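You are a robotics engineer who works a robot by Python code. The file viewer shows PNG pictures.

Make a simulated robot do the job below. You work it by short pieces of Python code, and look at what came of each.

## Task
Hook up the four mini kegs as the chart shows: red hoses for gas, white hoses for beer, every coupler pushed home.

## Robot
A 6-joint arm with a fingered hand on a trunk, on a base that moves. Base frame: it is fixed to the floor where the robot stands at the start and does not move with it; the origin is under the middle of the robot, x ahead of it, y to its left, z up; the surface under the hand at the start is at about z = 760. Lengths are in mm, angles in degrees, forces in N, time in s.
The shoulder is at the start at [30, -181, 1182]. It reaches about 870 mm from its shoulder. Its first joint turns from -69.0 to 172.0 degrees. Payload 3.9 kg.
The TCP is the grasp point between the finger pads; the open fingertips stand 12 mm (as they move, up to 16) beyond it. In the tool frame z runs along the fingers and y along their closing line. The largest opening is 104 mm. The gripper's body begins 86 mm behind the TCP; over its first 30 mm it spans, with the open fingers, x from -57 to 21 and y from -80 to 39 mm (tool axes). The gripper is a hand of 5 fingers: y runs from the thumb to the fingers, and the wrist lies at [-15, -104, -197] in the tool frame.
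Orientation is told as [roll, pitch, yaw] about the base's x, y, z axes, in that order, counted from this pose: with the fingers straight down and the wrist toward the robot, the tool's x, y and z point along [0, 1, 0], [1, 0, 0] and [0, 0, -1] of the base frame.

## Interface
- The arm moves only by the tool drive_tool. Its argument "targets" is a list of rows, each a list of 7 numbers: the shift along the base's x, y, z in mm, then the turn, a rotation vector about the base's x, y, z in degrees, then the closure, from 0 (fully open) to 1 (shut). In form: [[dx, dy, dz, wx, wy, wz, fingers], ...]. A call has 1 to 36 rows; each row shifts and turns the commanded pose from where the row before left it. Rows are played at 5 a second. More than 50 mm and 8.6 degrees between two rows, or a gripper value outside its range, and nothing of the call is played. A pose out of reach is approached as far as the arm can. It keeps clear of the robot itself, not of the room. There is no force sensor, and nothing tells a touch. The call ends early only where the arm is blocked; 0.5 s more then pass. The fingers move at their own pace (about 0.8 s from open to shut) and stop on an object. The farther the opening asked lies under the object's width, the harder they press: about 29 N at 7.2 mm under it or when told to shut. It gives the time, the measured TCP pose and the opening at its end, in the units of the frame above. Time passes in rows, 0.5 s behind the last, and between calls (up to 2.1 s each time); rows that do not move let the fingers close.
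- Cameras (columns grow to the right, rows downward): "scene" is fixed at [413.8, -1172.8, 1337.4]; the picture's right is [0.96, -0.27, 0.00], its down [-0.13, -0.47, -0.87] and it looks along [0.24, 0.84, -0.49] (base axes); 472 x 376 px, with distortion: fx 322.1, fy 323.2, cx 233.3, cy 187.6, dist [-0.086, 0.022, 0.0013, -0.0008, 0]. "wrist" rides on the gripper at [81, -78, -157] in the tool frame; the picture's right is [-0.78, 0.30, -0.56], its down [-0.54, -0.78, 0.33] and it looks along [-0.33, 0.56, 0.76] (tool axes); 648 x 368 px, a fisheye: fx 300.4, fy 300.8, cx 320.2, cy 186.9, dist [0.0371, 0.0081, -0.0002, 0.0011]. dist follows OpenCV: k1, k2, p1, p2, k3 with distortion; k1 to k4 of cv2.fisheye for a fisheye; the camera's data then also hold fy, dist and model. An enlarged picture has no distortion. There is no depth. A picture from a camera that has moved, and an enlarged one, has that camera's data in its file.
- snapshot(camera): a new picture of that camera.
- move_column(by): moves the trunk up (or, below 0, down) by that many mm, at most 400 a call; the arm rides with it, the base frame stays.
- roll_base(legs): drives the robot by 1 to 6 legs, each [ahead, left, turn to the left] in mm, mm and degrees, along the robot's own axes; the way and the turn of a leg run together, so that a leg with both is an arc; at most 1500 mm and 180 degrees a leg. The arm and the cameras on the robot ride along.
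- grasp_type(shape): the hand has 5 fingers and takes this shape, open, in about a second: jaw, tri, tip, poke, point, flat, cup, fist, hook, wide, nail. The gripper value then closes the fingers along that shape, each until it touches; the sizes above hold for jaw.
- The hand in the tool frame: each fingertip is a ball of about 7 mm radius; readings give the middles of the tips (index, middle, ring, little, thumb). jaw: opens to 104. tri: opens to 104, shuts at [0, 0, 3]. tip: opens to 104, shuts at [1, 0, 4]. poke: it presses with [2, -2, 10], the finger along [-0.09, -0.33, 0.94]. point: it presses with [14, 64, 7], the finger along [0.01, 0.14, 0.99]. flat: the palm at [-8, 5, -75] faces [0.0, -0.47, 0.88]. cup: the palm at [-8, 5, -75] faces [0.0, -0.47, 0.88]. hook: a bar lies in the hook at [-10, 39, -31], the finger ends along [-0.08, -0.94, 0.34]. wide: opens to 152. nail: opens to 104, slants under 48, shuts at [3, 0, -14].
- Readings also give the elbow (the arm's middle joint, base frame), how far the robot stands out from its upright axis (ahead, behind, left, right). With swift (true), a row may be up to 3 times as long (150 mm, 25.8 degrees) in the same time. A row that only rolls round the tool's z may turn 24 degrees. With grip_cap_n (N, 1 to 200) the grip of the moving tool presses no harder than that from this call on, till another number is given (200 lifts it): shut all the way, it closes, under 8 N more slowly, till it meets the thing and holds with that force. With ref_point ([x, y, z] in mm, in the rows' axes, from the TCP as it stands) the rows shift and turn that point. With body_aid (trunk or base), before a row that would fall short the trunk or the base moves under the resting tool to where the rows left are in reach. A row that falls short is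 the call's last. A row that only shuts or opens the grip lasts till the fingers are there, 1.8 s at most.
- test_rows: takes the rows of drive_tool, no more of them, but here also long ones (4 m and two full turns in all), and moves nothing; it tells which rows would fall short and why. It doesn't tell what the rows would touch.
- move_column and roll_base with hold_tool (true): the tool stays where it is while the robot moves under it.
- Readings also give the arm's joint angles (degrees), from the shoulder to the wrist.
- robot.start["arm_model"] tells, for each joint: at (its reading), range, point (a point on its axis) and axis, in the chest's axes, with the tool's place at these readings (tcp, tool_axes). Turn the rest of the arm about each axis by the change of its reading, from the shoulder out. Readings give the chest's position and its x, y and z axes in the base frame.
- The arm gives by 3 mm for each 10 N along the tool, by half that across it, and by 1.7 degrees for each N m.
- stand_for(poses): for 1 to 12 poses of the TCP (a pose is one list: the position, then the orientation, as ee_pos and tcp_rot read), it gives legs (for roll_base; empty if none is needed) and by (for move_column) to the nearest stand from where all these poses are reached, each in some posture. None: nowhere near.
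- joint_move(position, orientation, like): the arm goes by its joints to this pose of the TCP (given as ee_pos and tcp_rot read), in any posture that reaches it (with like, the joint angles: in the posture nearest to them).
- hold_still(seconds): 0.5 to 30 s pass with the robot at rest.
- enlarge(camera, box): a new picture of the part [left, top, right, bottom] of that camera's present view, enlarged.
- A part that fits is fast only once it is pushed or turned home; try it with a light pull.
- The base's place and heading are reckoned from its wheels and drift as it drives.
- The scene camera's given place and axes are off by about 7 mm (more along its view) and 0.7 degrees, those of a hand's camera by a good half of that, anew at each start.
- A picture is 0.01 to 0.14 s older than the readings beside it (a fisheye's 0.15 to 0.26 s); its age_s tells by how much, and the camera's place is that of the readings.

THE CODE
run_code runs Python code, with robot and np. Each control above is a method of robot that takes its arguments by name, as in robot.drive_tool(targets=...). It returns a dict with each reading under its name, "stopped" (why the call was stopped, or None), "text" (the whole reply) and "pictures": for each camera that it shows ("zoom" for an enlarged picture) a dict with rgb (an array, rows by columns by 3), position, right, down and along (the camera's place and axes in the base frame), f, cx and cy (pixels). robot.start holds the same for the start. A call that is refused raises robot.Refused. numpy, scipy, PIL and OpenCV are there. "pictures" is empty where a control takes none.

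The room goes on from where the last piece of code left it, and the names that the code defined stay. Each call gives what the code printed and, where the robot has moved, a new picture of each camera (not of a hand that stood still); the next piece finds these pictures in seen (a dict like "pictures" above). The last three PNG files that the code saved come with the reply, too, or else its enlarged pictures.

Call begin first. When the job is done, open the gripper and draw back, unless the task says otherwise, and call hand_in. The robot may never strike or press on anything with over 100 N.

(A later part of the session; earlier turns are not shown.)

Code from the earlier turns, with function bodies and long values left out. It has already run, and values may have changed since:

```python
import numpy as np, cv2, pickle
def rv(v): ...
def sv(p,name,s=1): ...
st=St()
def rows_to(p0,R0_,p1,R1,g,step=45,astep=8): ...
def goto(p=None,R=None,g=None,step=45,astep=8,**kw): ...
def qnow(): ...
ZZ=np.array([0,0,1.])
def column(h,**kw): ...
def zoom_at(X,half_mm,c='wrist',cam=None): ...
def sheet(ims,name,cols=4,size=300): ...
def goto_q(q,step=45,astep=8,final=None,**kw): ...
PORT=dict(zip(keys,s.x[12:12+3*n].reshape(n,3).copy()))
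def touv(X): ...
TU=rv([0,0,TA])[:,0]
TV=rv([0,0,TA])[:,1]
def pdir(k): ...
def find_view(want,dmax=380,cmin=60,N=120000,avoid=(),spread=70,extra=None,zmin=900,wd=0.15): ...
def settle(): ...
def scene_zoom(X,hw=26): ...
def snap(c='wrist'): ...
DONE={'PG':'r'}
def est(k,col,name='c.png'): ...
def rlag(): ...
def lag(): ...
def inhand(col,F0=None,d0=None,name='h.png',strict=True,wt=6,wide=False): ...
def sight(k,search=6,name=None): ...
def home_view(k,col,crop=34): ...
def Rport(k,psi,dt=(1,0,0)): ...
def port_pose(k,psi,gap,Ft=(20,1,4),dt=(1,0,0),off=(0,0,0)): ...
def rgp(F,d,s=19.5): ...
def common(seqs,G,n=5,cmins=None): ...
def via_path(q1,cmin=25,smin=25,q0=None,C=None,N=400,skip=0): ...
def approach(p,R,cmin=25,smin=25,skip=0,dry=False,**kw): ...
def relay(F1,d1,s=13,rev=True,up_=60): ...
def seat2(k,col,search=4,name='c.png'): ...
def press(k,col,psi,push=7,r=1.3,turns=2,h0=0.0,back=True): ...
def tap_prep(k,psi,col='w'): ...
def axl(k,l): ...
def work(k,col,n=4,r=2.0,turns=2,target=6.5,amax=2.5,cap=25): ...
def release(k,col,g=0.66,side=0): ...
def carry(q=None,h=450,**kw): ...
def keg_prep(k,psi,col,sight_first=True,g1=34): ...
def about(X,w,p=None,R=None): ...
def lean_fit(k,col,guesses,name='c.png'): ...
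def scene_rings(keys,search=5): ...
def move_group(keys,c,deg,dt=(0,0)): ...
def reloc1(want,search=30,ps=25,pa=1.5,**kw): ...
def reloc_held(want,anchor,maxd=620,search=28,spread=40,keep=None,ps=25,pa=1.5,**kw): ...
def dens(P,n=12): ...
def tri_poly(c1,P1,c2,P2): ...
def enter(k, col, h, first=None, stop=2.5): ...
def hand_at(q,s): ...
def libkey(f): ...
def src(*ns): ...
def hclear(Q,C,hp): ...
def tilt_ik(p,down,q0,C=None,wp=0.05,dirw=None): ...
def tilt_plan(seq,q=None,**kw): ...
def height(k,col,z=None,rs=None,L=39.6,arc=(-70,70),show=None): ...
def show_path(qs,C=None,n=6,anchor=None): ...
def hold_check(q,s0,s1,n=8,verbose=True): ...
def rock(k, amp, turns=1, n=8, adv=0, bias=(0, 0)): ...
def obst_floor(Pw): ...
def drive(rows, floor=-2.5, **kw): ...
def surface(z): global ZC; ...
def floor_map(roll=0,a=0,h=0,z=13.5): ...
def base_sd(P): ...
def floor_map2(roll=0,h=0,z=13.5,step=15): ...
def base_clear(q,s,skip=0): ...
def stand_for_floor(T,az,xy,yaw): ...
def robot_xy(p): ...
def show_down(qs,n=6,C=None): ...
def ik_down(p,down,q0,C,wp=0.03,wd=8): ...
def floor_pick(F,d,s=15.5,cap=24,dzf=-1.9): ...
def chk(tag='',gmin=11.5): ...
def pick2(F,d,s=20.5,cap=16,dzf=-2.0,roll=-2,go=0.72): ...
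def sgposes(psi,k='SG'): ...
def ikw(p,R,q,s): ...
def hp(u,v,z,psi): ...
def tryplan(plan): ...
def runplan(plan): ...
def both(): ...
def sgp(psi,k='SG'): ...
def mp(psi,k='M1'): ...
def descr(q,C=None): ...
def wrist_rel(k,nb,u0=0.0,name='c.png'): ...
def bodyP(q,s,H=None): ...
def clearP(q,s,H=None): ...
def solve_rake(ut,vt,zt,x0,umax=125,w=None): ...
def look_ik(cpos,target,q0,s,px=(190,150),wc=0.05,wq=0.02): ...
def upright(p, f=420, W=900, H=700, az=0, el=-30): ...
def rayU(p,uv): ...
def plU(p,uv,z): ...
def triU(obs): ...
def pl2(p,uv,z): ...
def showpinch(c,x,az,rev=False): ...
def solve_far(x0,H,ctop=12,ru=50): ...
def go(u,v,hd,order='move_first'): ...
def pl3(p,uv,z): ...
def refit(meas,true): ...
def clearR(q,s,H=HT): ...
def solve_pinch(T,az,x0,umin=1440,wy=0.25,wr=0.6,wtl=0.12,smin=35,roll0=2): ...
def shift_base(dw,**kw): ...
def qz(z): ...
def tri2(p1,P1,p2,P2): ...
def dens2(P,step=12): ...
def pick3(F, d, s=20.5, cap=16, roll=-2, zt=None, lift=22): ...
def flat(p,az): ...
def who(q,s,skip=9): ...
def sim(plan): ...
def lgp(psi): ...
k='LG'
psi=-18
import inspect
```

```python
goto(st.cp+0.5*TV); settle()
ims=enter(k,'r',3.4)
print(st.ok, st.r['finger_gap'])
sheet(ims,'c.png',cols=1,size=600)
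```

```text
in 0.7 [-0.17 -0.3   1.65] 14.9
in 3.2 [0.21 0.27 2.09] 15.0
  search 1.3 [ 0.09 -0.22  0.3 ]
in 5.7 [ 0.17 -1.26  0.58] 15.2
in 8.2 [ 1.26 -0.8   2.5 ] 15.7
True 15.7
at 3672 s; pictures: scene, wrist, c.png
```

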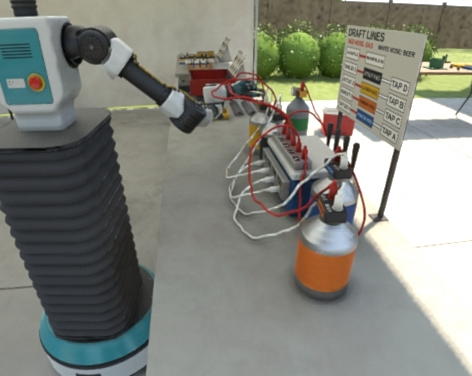

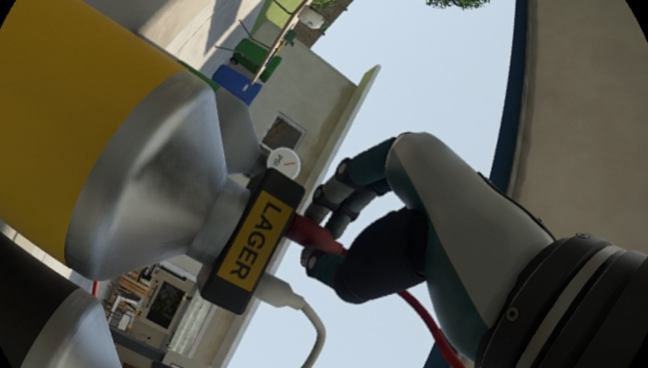

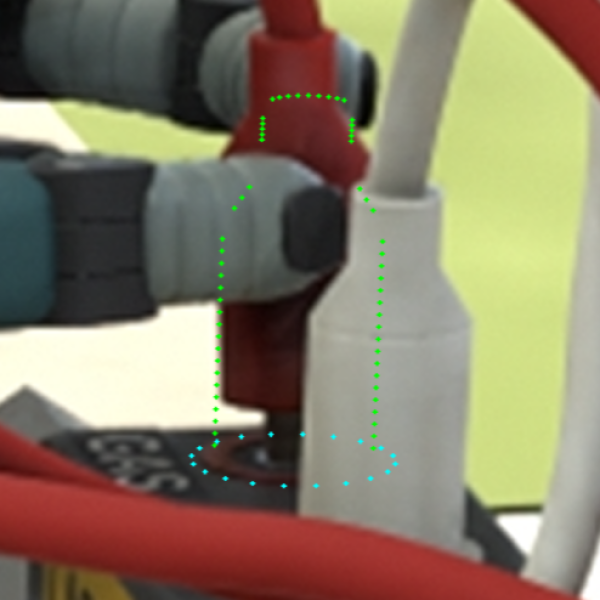

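```python
ims=work(k,'r',n=4,r=1.5,turns=1,target=6.2,cap=22)
sheet(ims,'c.png',cols=4,size=350)
```

```text
adv 2.5 [-0.22 -0.58  3.5 ] [ 0.43 -0.5   0.07] 14.0
adv 2.5 [ 1.05 -0.29  4.89] [ 0.47 -0.49  0.1 ] 14.0
adv 1.3 [ 0.   -1.41  5.52] [ 0.52 -0.67  0.19] 13.9
adv 0.7 [ 0.09 -1.16  5.83] [ 0.42 -0.58  0.01] 13.8
at 3681 s; pictures: scene, wrist, c.png
```

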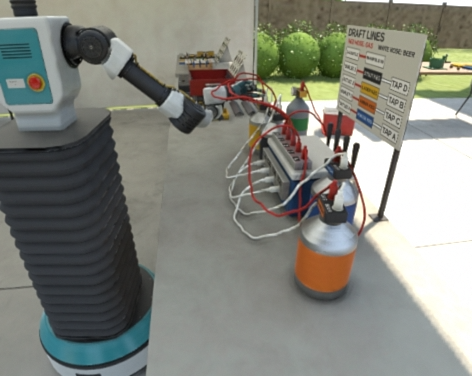

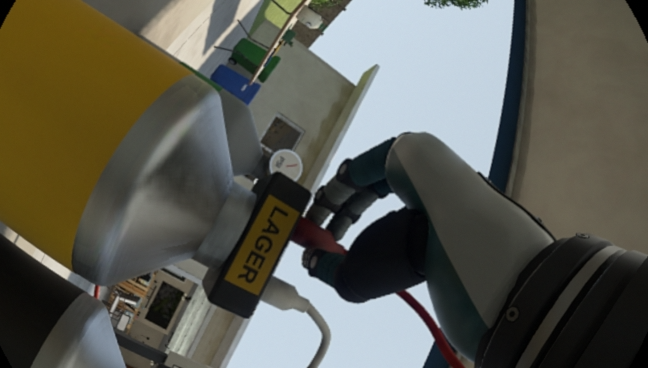

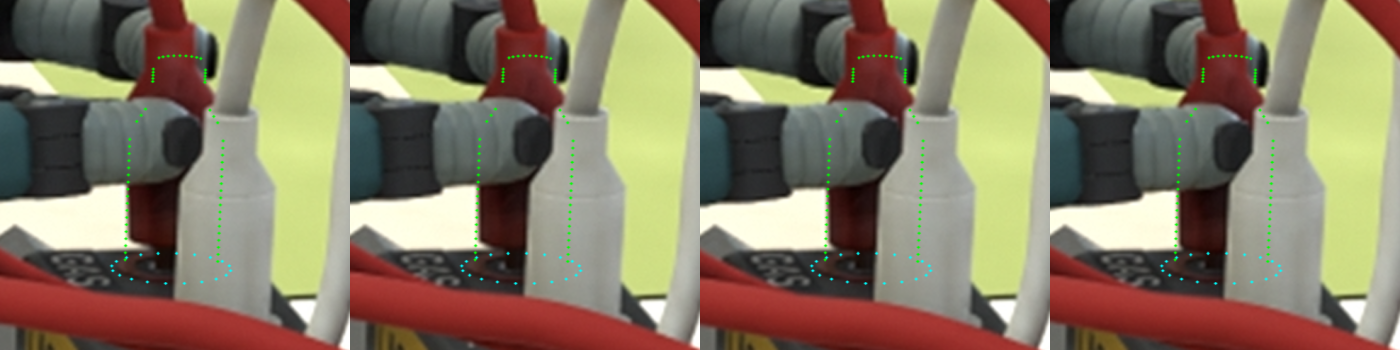

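```python
goto(st.cp+1.0*TU-0.5*TV)
ims=work(k,'r',n=4,r=1.6,turns=1,target=6.7,cap=None)
sheet(ims,'c.png',cols=4,size=350)
```

```text
adv 0.9 [-0.16 -0.2   7.52] [ 0.32 -0.51 -0.14] 12.9
adv 0.0 [-0.   -0.63  6.27] [ 0.24 -0.4  -0.22] 13.1
adv 0.4 [0.76 0.16 5.4 ] [ 0.19 -0.39 -0.22] 13.0
adv 1.3 [0.32 0.45 6.08] [ 0.24 -0.35 -0.19] 13.2
at 3692 s; pictures: scene, wrist, c.png
```

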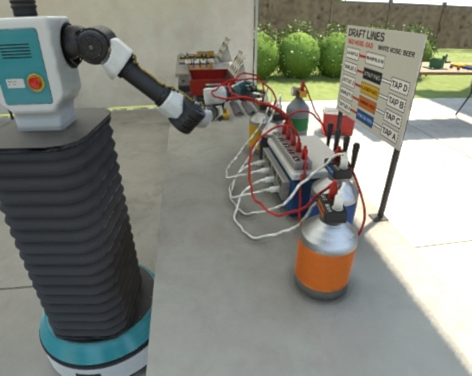

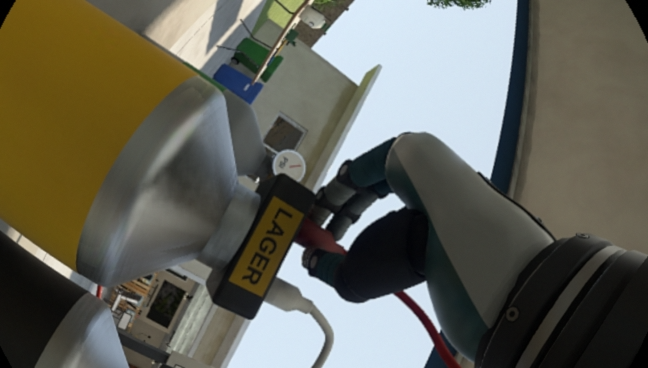

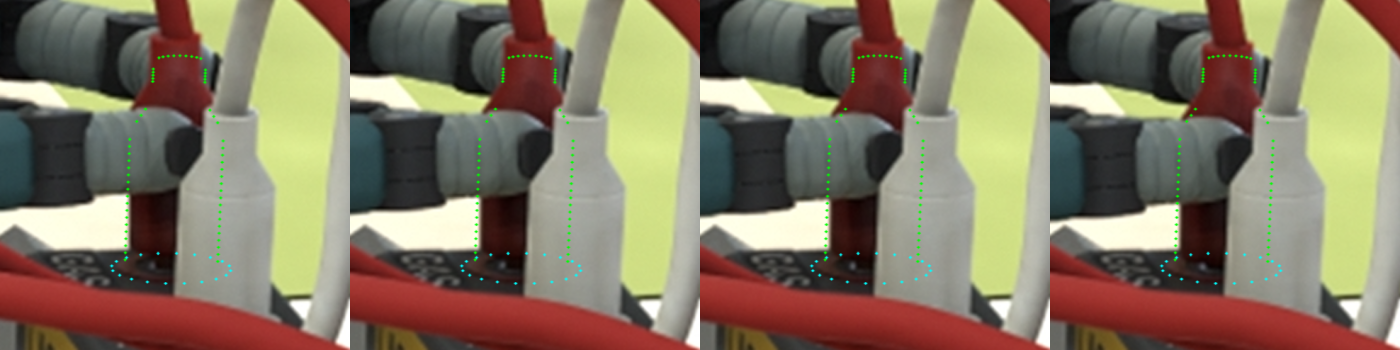

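```python
ims=work(k,'r',n=4,r=1.6,turns=1,target=7.0,cap=None)
sheet(ims,'c.png',cols=4,size=350)
```

```text
adv 0.9 [ 0.61 -0.93  5.38] [ 0.31 -0.37 -0.13] 13.1
adv 1.6 [ 0.4  -0.7   5.89] [ 0.41 -0.4  -0.16] 13.0
adv 1.1 [ 0.8  -0.74  6.63] [ 0.42 -0.41 -0.15] 13.1
adv 0.4 [0.46 0.56 6.77] [ 0.39 -0.38 -0.27] 13.0
at 3700 s; pictures: scene, wrist, c.png
```

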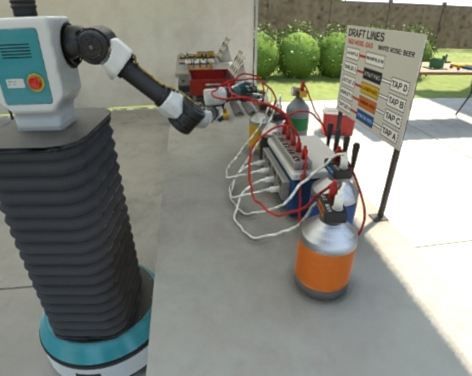

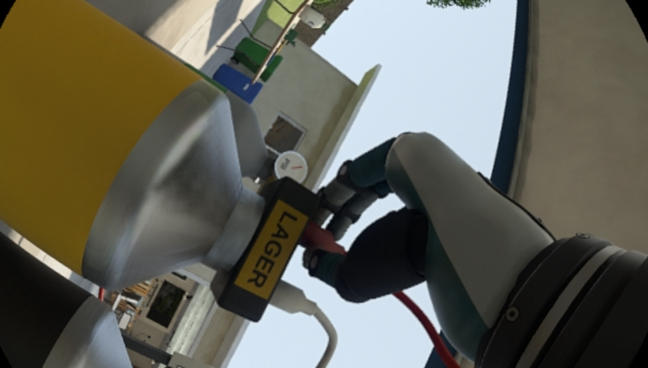

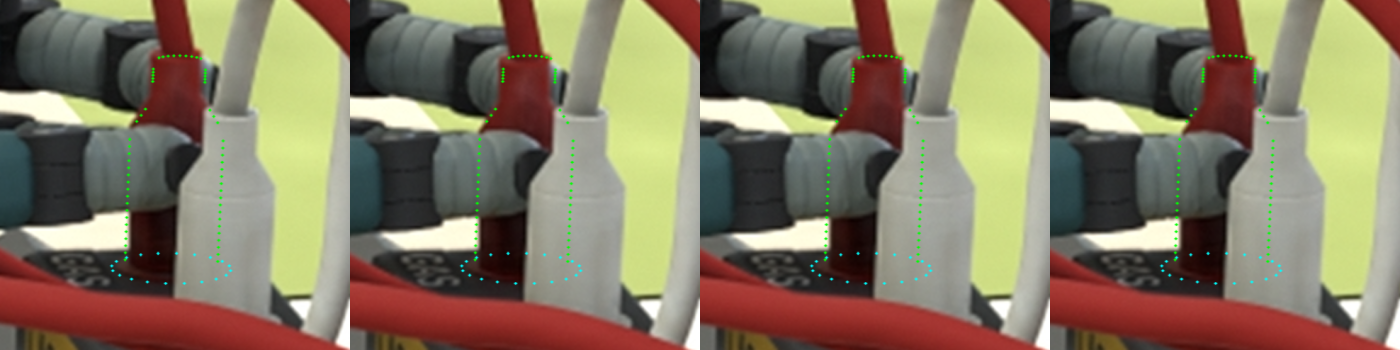

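```python
ims=work(k,'r',n=2,r=1.4,turns=1,target=7.2,cap=None)
d=pdir(k); l=lag(); goto(st.cp-max(0,axl(k,l))*d); goto(st.cp+1.5*st.R[:,1],g=0.75); settle()
ims.append(home_view(k,'r'))
print(height(k,'r'))
sheet(ims,'c.png',cols=3,size=450)
```

```text
adv 0.4 [0.38 0.28 7.11] [ 0.35 -0.48 -0.12] 13.1
adv 0.1 [0.67 0.57 7.12] [ 0.41 -0.44 -0.28] 13.2
LG top -0.12 side 0.85 26 30 0.017
[[[ 49  77  85]
  [ 49  77  85]
  [ 49  77  86]
  ...
  [ 92 115  77]
  [ 92 115  77]
  [ 92 115  77]]

 [[ 49  77  85]
  [ 49  77  85]
  [ 49  77  85]
  ...
  [ 92 114  76]
  [ 92 114  76]
  [ 92 114  76]]

 [[ 48  77  85]
  [ 48  77  84]
  [ 48  77  84]
  ...
  [ 91 113  75]
  [ 91 113  75]
  [ 90 113  75]]

 ...

 [[ 51  51  47]
  [ 52  53  49]
  [ 55  55  51]
  ...
  [153  46  43]
  [153  46  44]
  [153  45  44]]

 [[ 49  49  45]
  [ 51  51  47]
  [ 53  54  50]
  ...
  [153  47  43]
  [152  46  44]
  [152  46  44]]

 [[ 48  48  44]
  [ 50  50  46]
  [ 53  53  49]
  ...
  [153  47  43]
  [152  46  44]
  [152  46  44]]]
at 3707 s; pictures: scene, wrist, c.png
```

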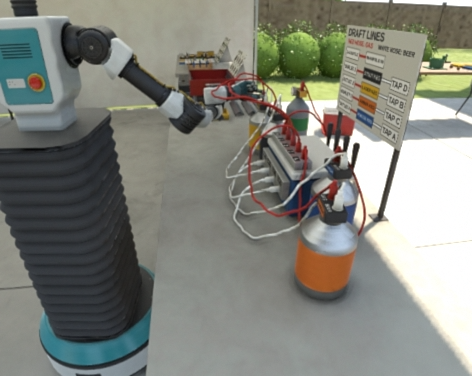

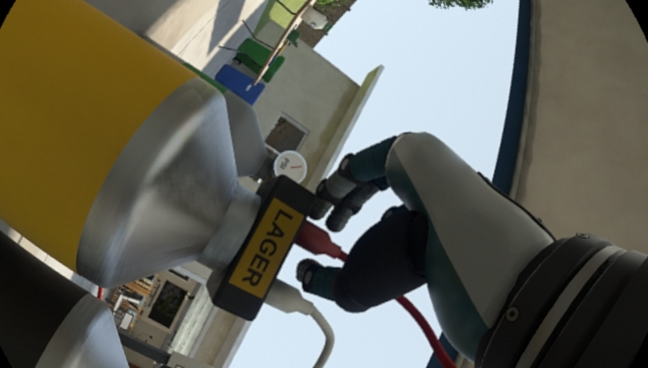

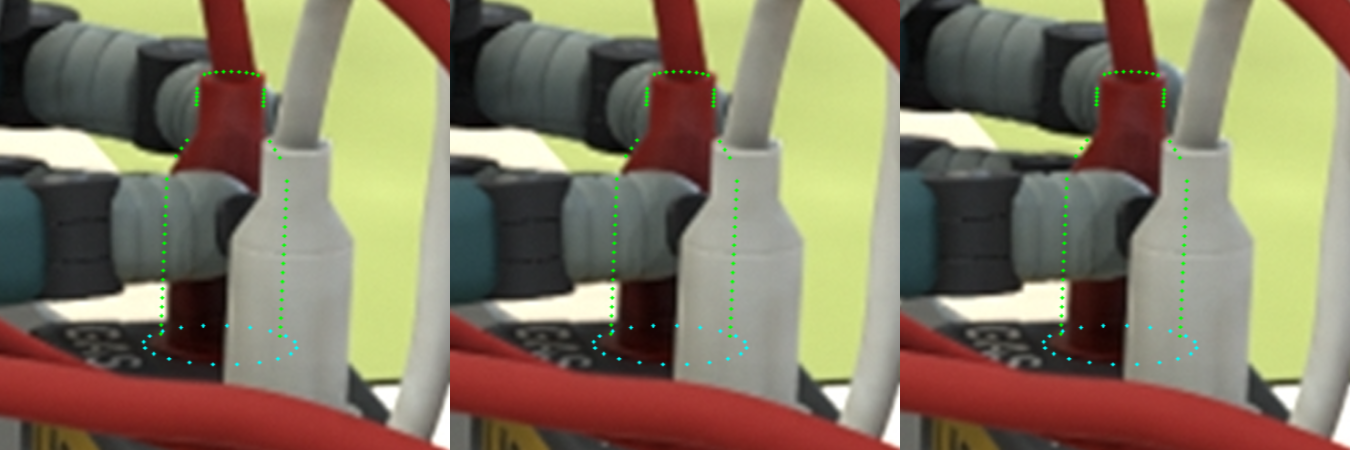

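```python
DONE['LG']='r'
goto(st.cp-32*st.R[:,2]+2*ZZ,step=6); settle()
z=robot.enlarge(camera='scene',box=[180,50,300,146])['pictures']['zoom']; sv(z,'c.png')
im=height(k,'r')
print(touv(st.p), st.R[:,2]@np.array([TU,TV,ZZ]).T)
```

```text
LG top 0.08 side 0.67 26 30 0.021
[ 838.2   259.41 1012.4 ] [ 0.95 -0.31 -0.02]
at 3709 s; pictures: scene, wrist, c.png
```

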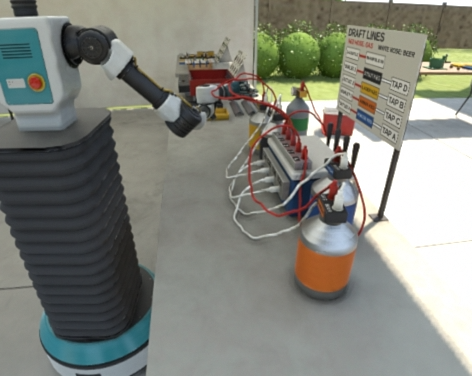

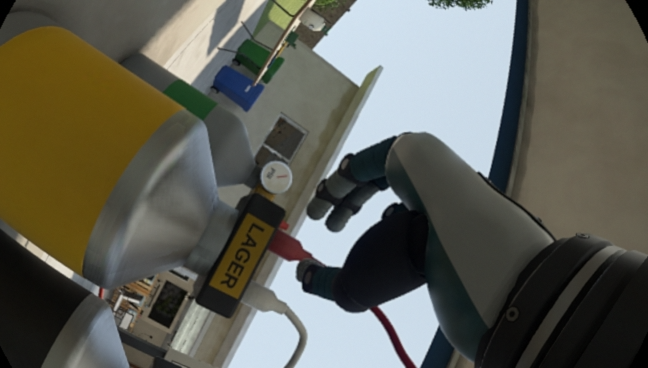

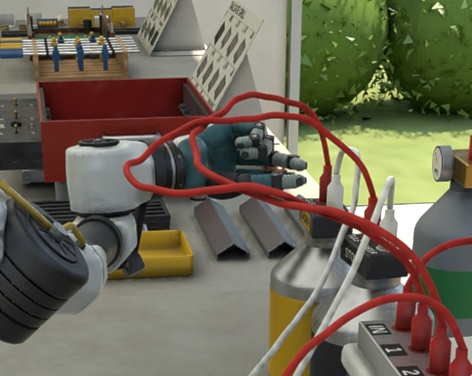

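```python
goto(st.cp-25*TU+35*TV,step=8); settle()
z1=robot.enlarge(camera='scene',box=[170,50,300,154])['pictures']['zoom']
goto(st.cp-25*TU+45*TV,step=10); settle()
z2=robot.enlarge(camera='scene',box=[170,50,300,154])['pictures']['zoom']
sv(np.hstack([z1['rgb'],z2['rgb']]),'c.png',1.4)
print(touv(st.p), st.r['stopped'], qnow())
```

```text
[ 789.53  339.96 1010.3 ] None [ 19.5  28.8  69.8 -61.8 -54.7   0.4]
at 3714 s; pictures: scene, wrist, c.png
```

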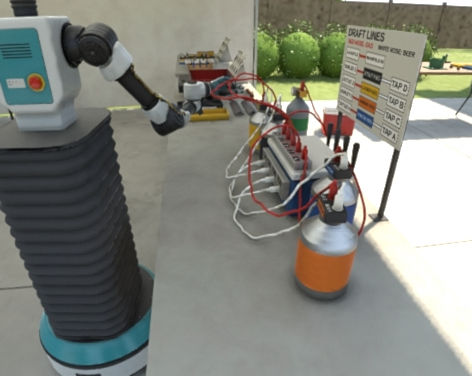

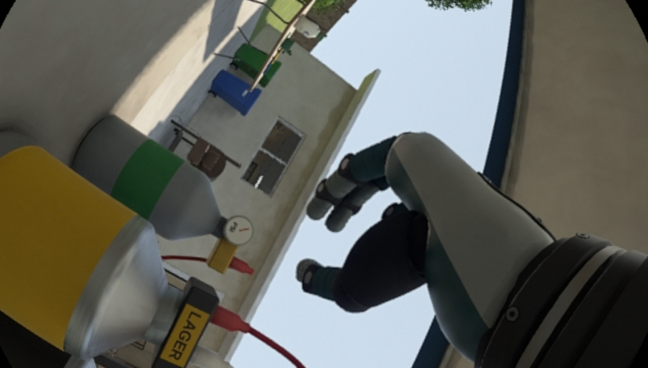

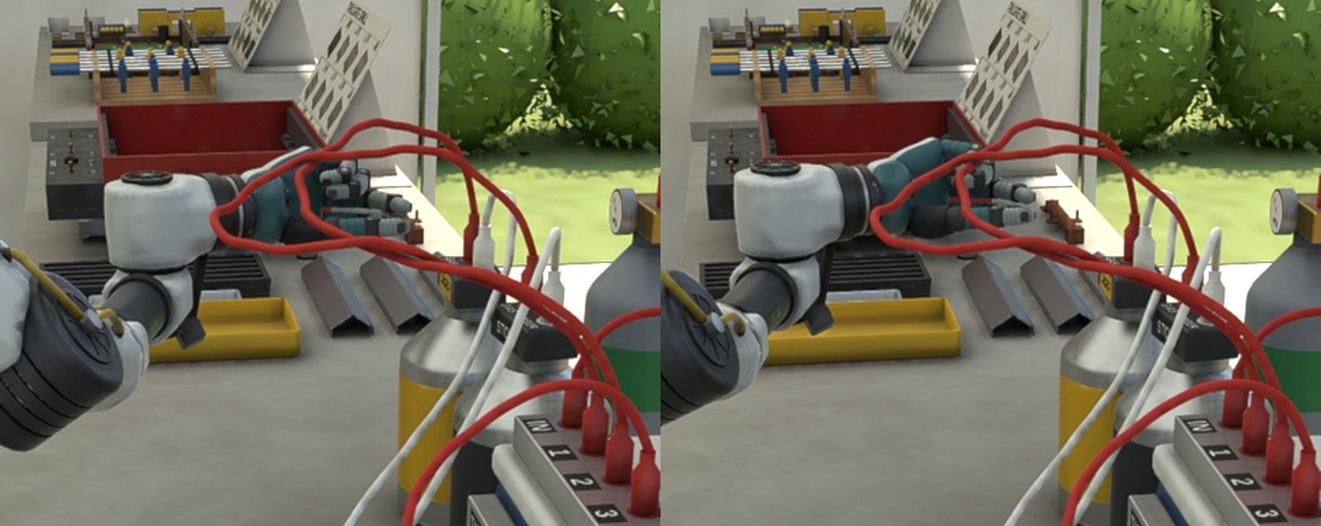

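```python
print(DONE)
ims=[]
for kk,col in DONE.items():
    try:
        im=height(kk,col)
    except Exception as e:
        print(kk,'err',e); im=home_view(kk,col)
    im=np.ascontiguousarray(cv2.resize(im,(350,350))); cv2.putText(im,kk,(5,30),0,1,(255,255,0),2); ims.append(im)
sheet(ims[:9],'c.png',cols=3,size=420); sheet(ims[9:],'d.png',cols=3,size=420)
```

```text
{'PG': 'r', 'M4': 'r', 'A': 'w', 'PB': 'w', 'C': 'w', 'AB': 'w', 'D': 'w', 'SB': 'w', 'B': 'w', 'LB': 'w', 'M3': 'r', 'AG': 'r', 'IN': 'r', 'bot': 'r', 'M1': 'r', 'SG': 'r', 'M2': 'r', 'LG': 'r'}
PG top 0.18 side 0.07 49 30 0.029
M4 top -0.17 side 0.02 43 30 0.041
A top -0.2 side -4.86 48 11 0.066
PB top 0.05 side 0.55 50 30 0.037
C top -0.6 side 0.77 44 30 0.075
AB top 0.35 side 0.06 50 16 0.018
D top -1.77 side -0.87 45 30 0.071
SB top -0.53 side -0.09 43 30 0.037
B top -0.37 side -3.96 50 16 0.06
LB top -0.86 side -0.71 37 29 0.034
M3 top -1.08 side 1.48 50 30 0.084
AG top 0.58 side 0.26 32 30 0.006
IN top 0.0 side -0.37 44 25 0.057
bot top 0.41 side 0.11 50 30 0.015
M1 top -1.6 side -1.37 41 30 0.065
SG top 0.9 side -3.3 33 14 0.037
M2 top -0.51 side -0.24 39 23 0.09
LG top 0.07 side 0.56 26 30 0.018
at 3714 s; pictures: c.png, d.png
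```

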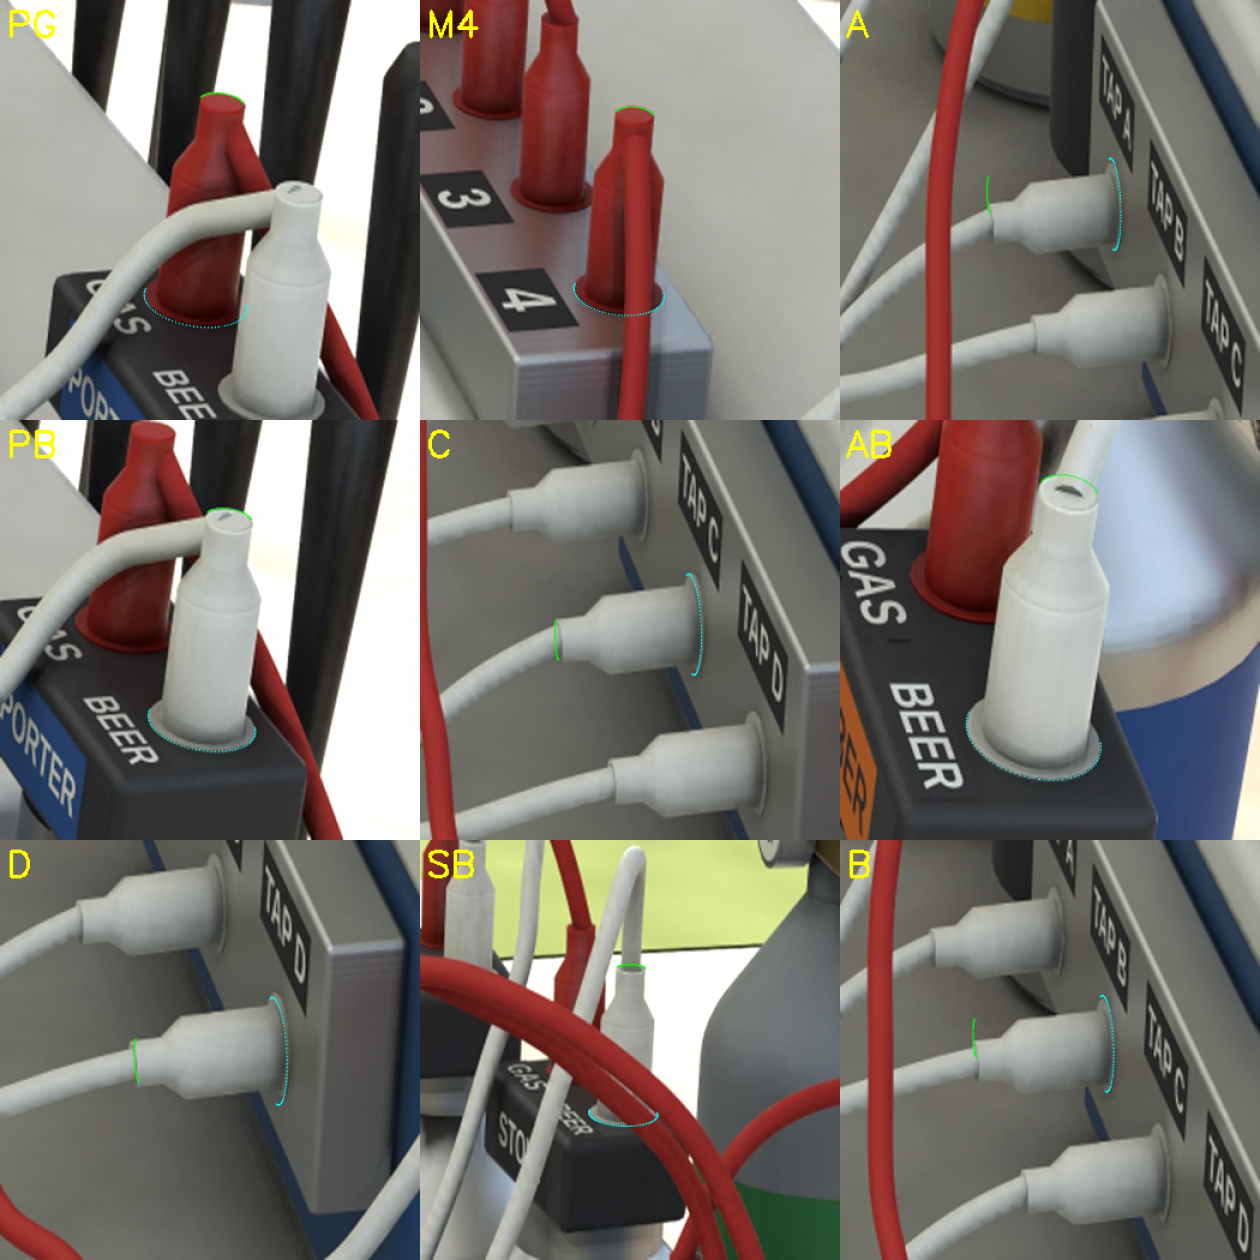

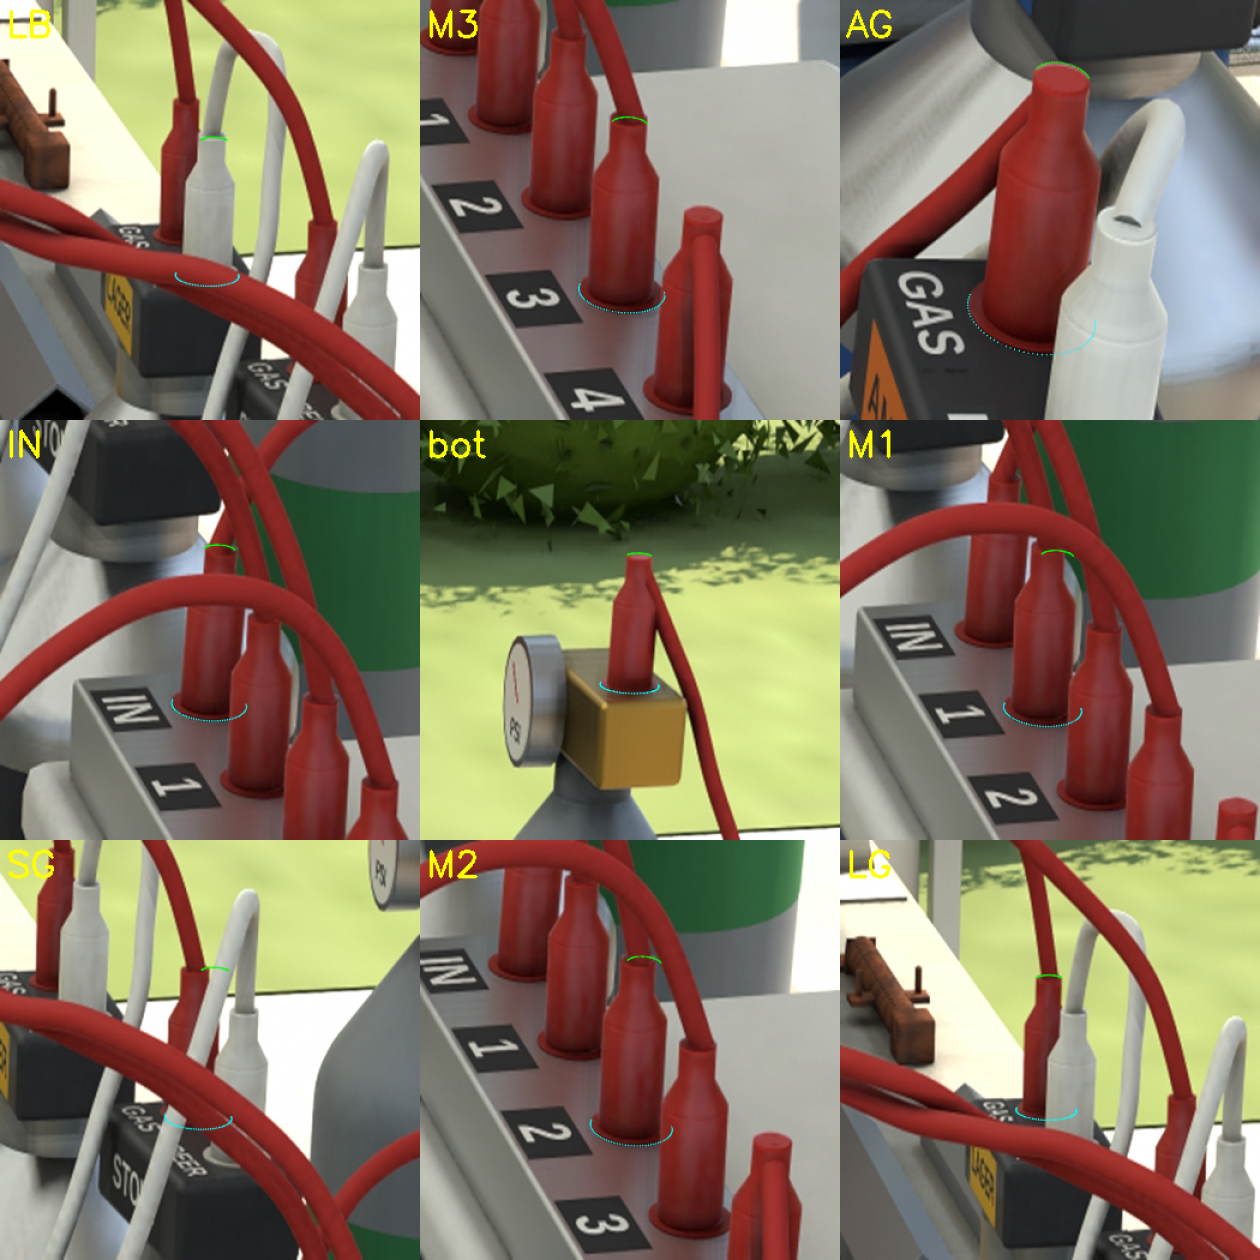

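```python
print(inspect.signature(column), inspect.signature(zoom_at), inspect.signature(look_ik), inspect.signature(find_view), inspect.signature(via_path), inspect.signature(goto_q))
print({kk:v for kk,v in st.r.items() if kk not in ('pictures','text')})
w=snap(); print(touv(np.array(seen['wrist']['position'])))
print(touv(np.array(st.r['elbow'])) if 'elbow' in st.r else None)
ims=[]
for kk in ['IN','M1','M2','M3','M4','bot']:
    z=scene_zoom(PORT[kk]+5*ZZ,hw=9); ims.append(z['rgb'])
sv(np.vstack([np.hstack(ims[:3]),np.hstack(ims[3:])]),'c.png')
```

```text
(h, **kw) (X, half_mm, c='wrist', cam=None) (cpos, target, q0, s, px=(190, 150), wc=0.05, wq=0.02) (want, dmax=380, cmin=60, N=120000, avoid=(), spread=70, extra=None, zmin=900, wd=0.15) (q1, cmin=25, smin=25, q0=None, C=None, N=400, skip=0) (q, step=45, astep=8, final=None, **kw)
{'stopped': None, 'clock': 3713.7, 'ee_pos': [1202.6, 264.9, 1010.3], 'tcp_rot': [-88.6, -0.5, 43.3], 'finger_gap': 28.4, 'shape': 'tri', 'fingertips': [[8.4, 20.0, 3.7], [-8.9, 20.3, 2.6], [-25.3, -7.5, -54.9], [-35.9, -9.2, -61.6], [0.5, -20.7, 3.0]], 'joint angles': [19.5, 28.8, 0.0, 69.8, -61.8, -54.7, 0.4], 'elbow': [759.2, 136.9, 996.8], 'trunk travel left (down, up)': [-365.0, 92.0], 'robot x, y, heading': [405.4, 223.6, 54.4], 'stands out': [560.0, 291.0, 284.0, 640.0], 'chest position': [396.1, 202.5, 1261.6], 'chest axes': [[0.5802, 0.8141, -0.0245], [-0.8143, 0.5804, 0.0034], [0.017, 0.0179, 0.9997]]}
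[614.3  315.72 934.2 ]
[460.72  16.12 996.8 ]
at 3714 s; pictures: c.png
```

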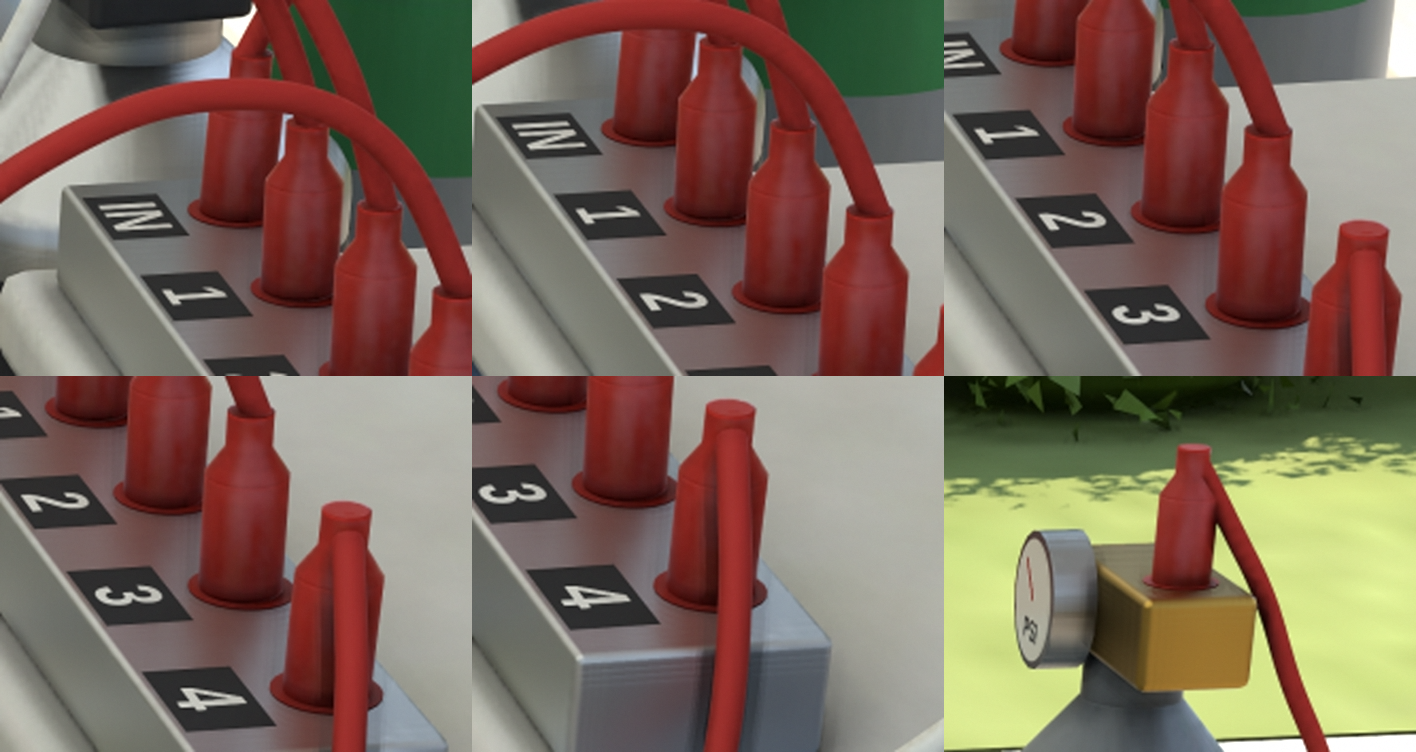

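```python
column(430); settle()
print(touv(st.p), st.r['stopped'])
snap()
ims=[]
for kk in ['LG','LB']:
    z=zoom_at(PORT[kk]+12*ZZ,40); ims.append(z['rgb'])
sv(np.hstack(ims),'c.png')
```

```text
[ 789.34  340.31 1076.9 ] None
at 3716 s; pictures: scene, wrist, c.png
```

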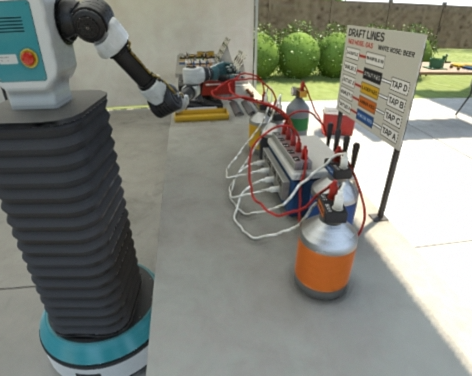

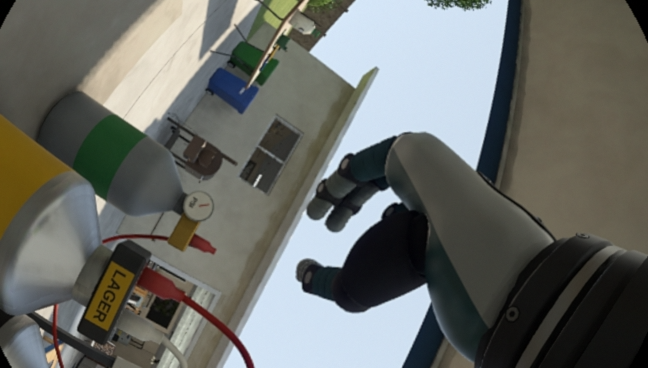

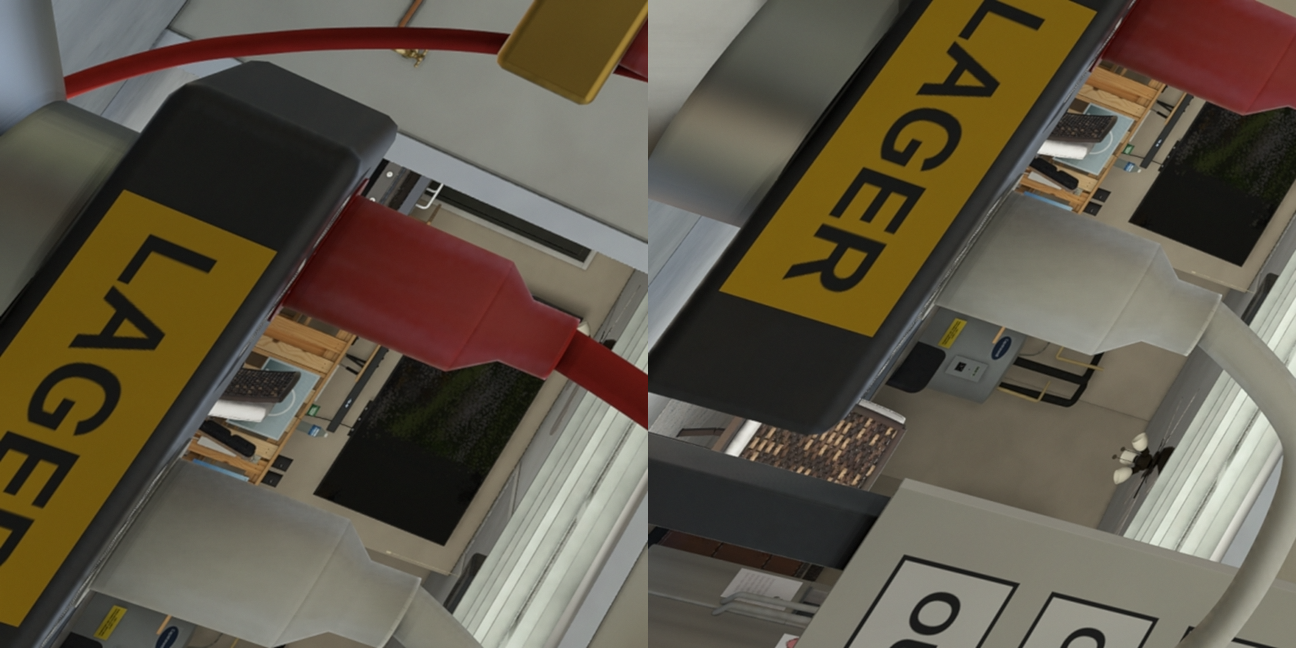

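```python
Rn=rv([0,0,-22])@st.cR; pn=st.cp-45*TU+10*TV
rows=rows_to(st.cp,st.cR,pn,Rn,st.g,20,4)
t=robot.test_rows(targets=rows); print(t['text'][:400])
```

```text
every row is in reach
fingertips at the last pose, as now bent (base frame): [[1187.0, 299.0, 1068.0], [1186.0, 299.0, 1086.0], [1140.0, 343.0, 1103.0], [1135.0, 349.0, 1114.0], [1148.0, 285.0, 1077.0]]
at 3716 s; pictures: scene, wrist
```

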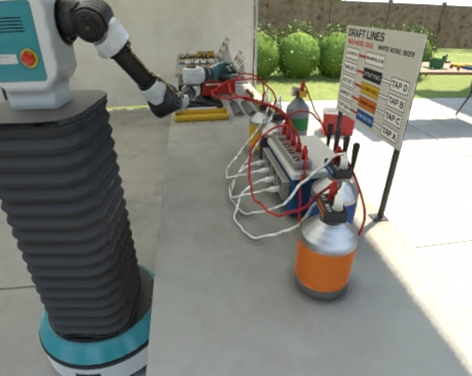

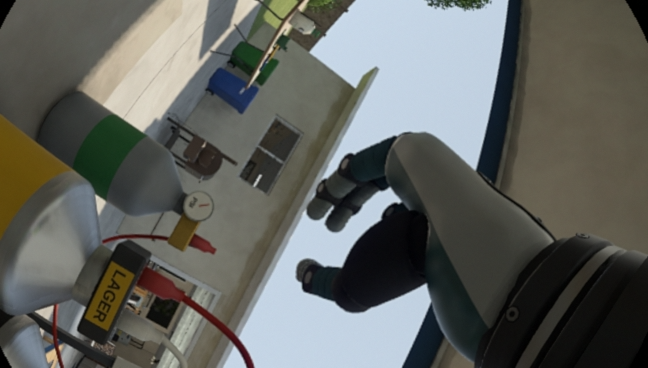

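```python
goto(pn,Rn,step=20,astep=4); settle(); snap()
print(touv(st.p), touv(np.array(st.r['elbow'])), st.r['stopped'])
ims=[]
for X,hw in [((PORT['SG']+PORT['SB'])/2+12*ZZ,50),(PORT['bot']+12*ZZ,45)]:
    z=zoom_at(X,hw); ims.append(z['rgb'])
sv(np.hstack(ims),'c.png')
```

```text
[ 743.58  349.89 1076.24] [ 415.14  111.75 1091.5 ] None
at 3718 s; pictures: scene, wrist, c.png
```

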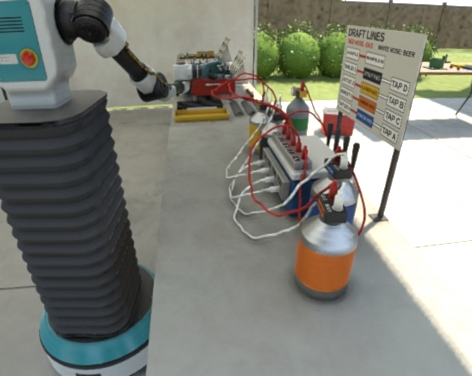

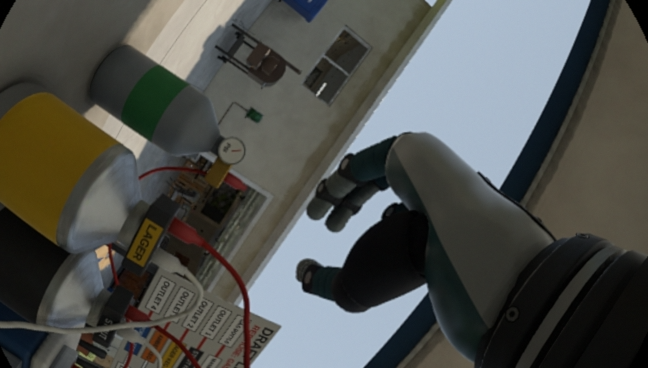

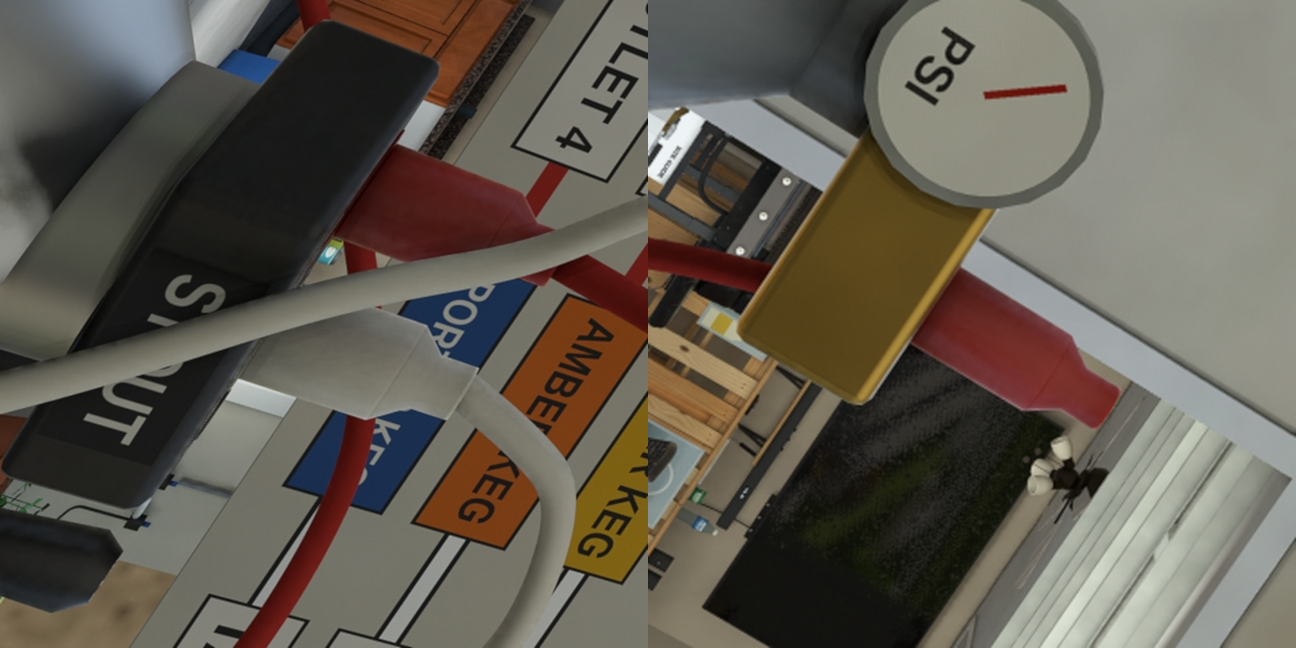

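```python
z=robot.enlarge(camera='scene',box=[325,18,435,156])['pictures']['zoom']; sv(z,'c.png',2)
z=robot.enlarge(camera='scene',box=[205,65,385,250])['pictures']['zoom']; sv(z,'d.png',2.5)
z=robot.enlarge(camera='scene',box=[205,65,325,160])['pictures']['zoom']; sv(z,'e.png',2.5)
```

```text
at 3718 s; pictures: c.png, d.png, e.png
```

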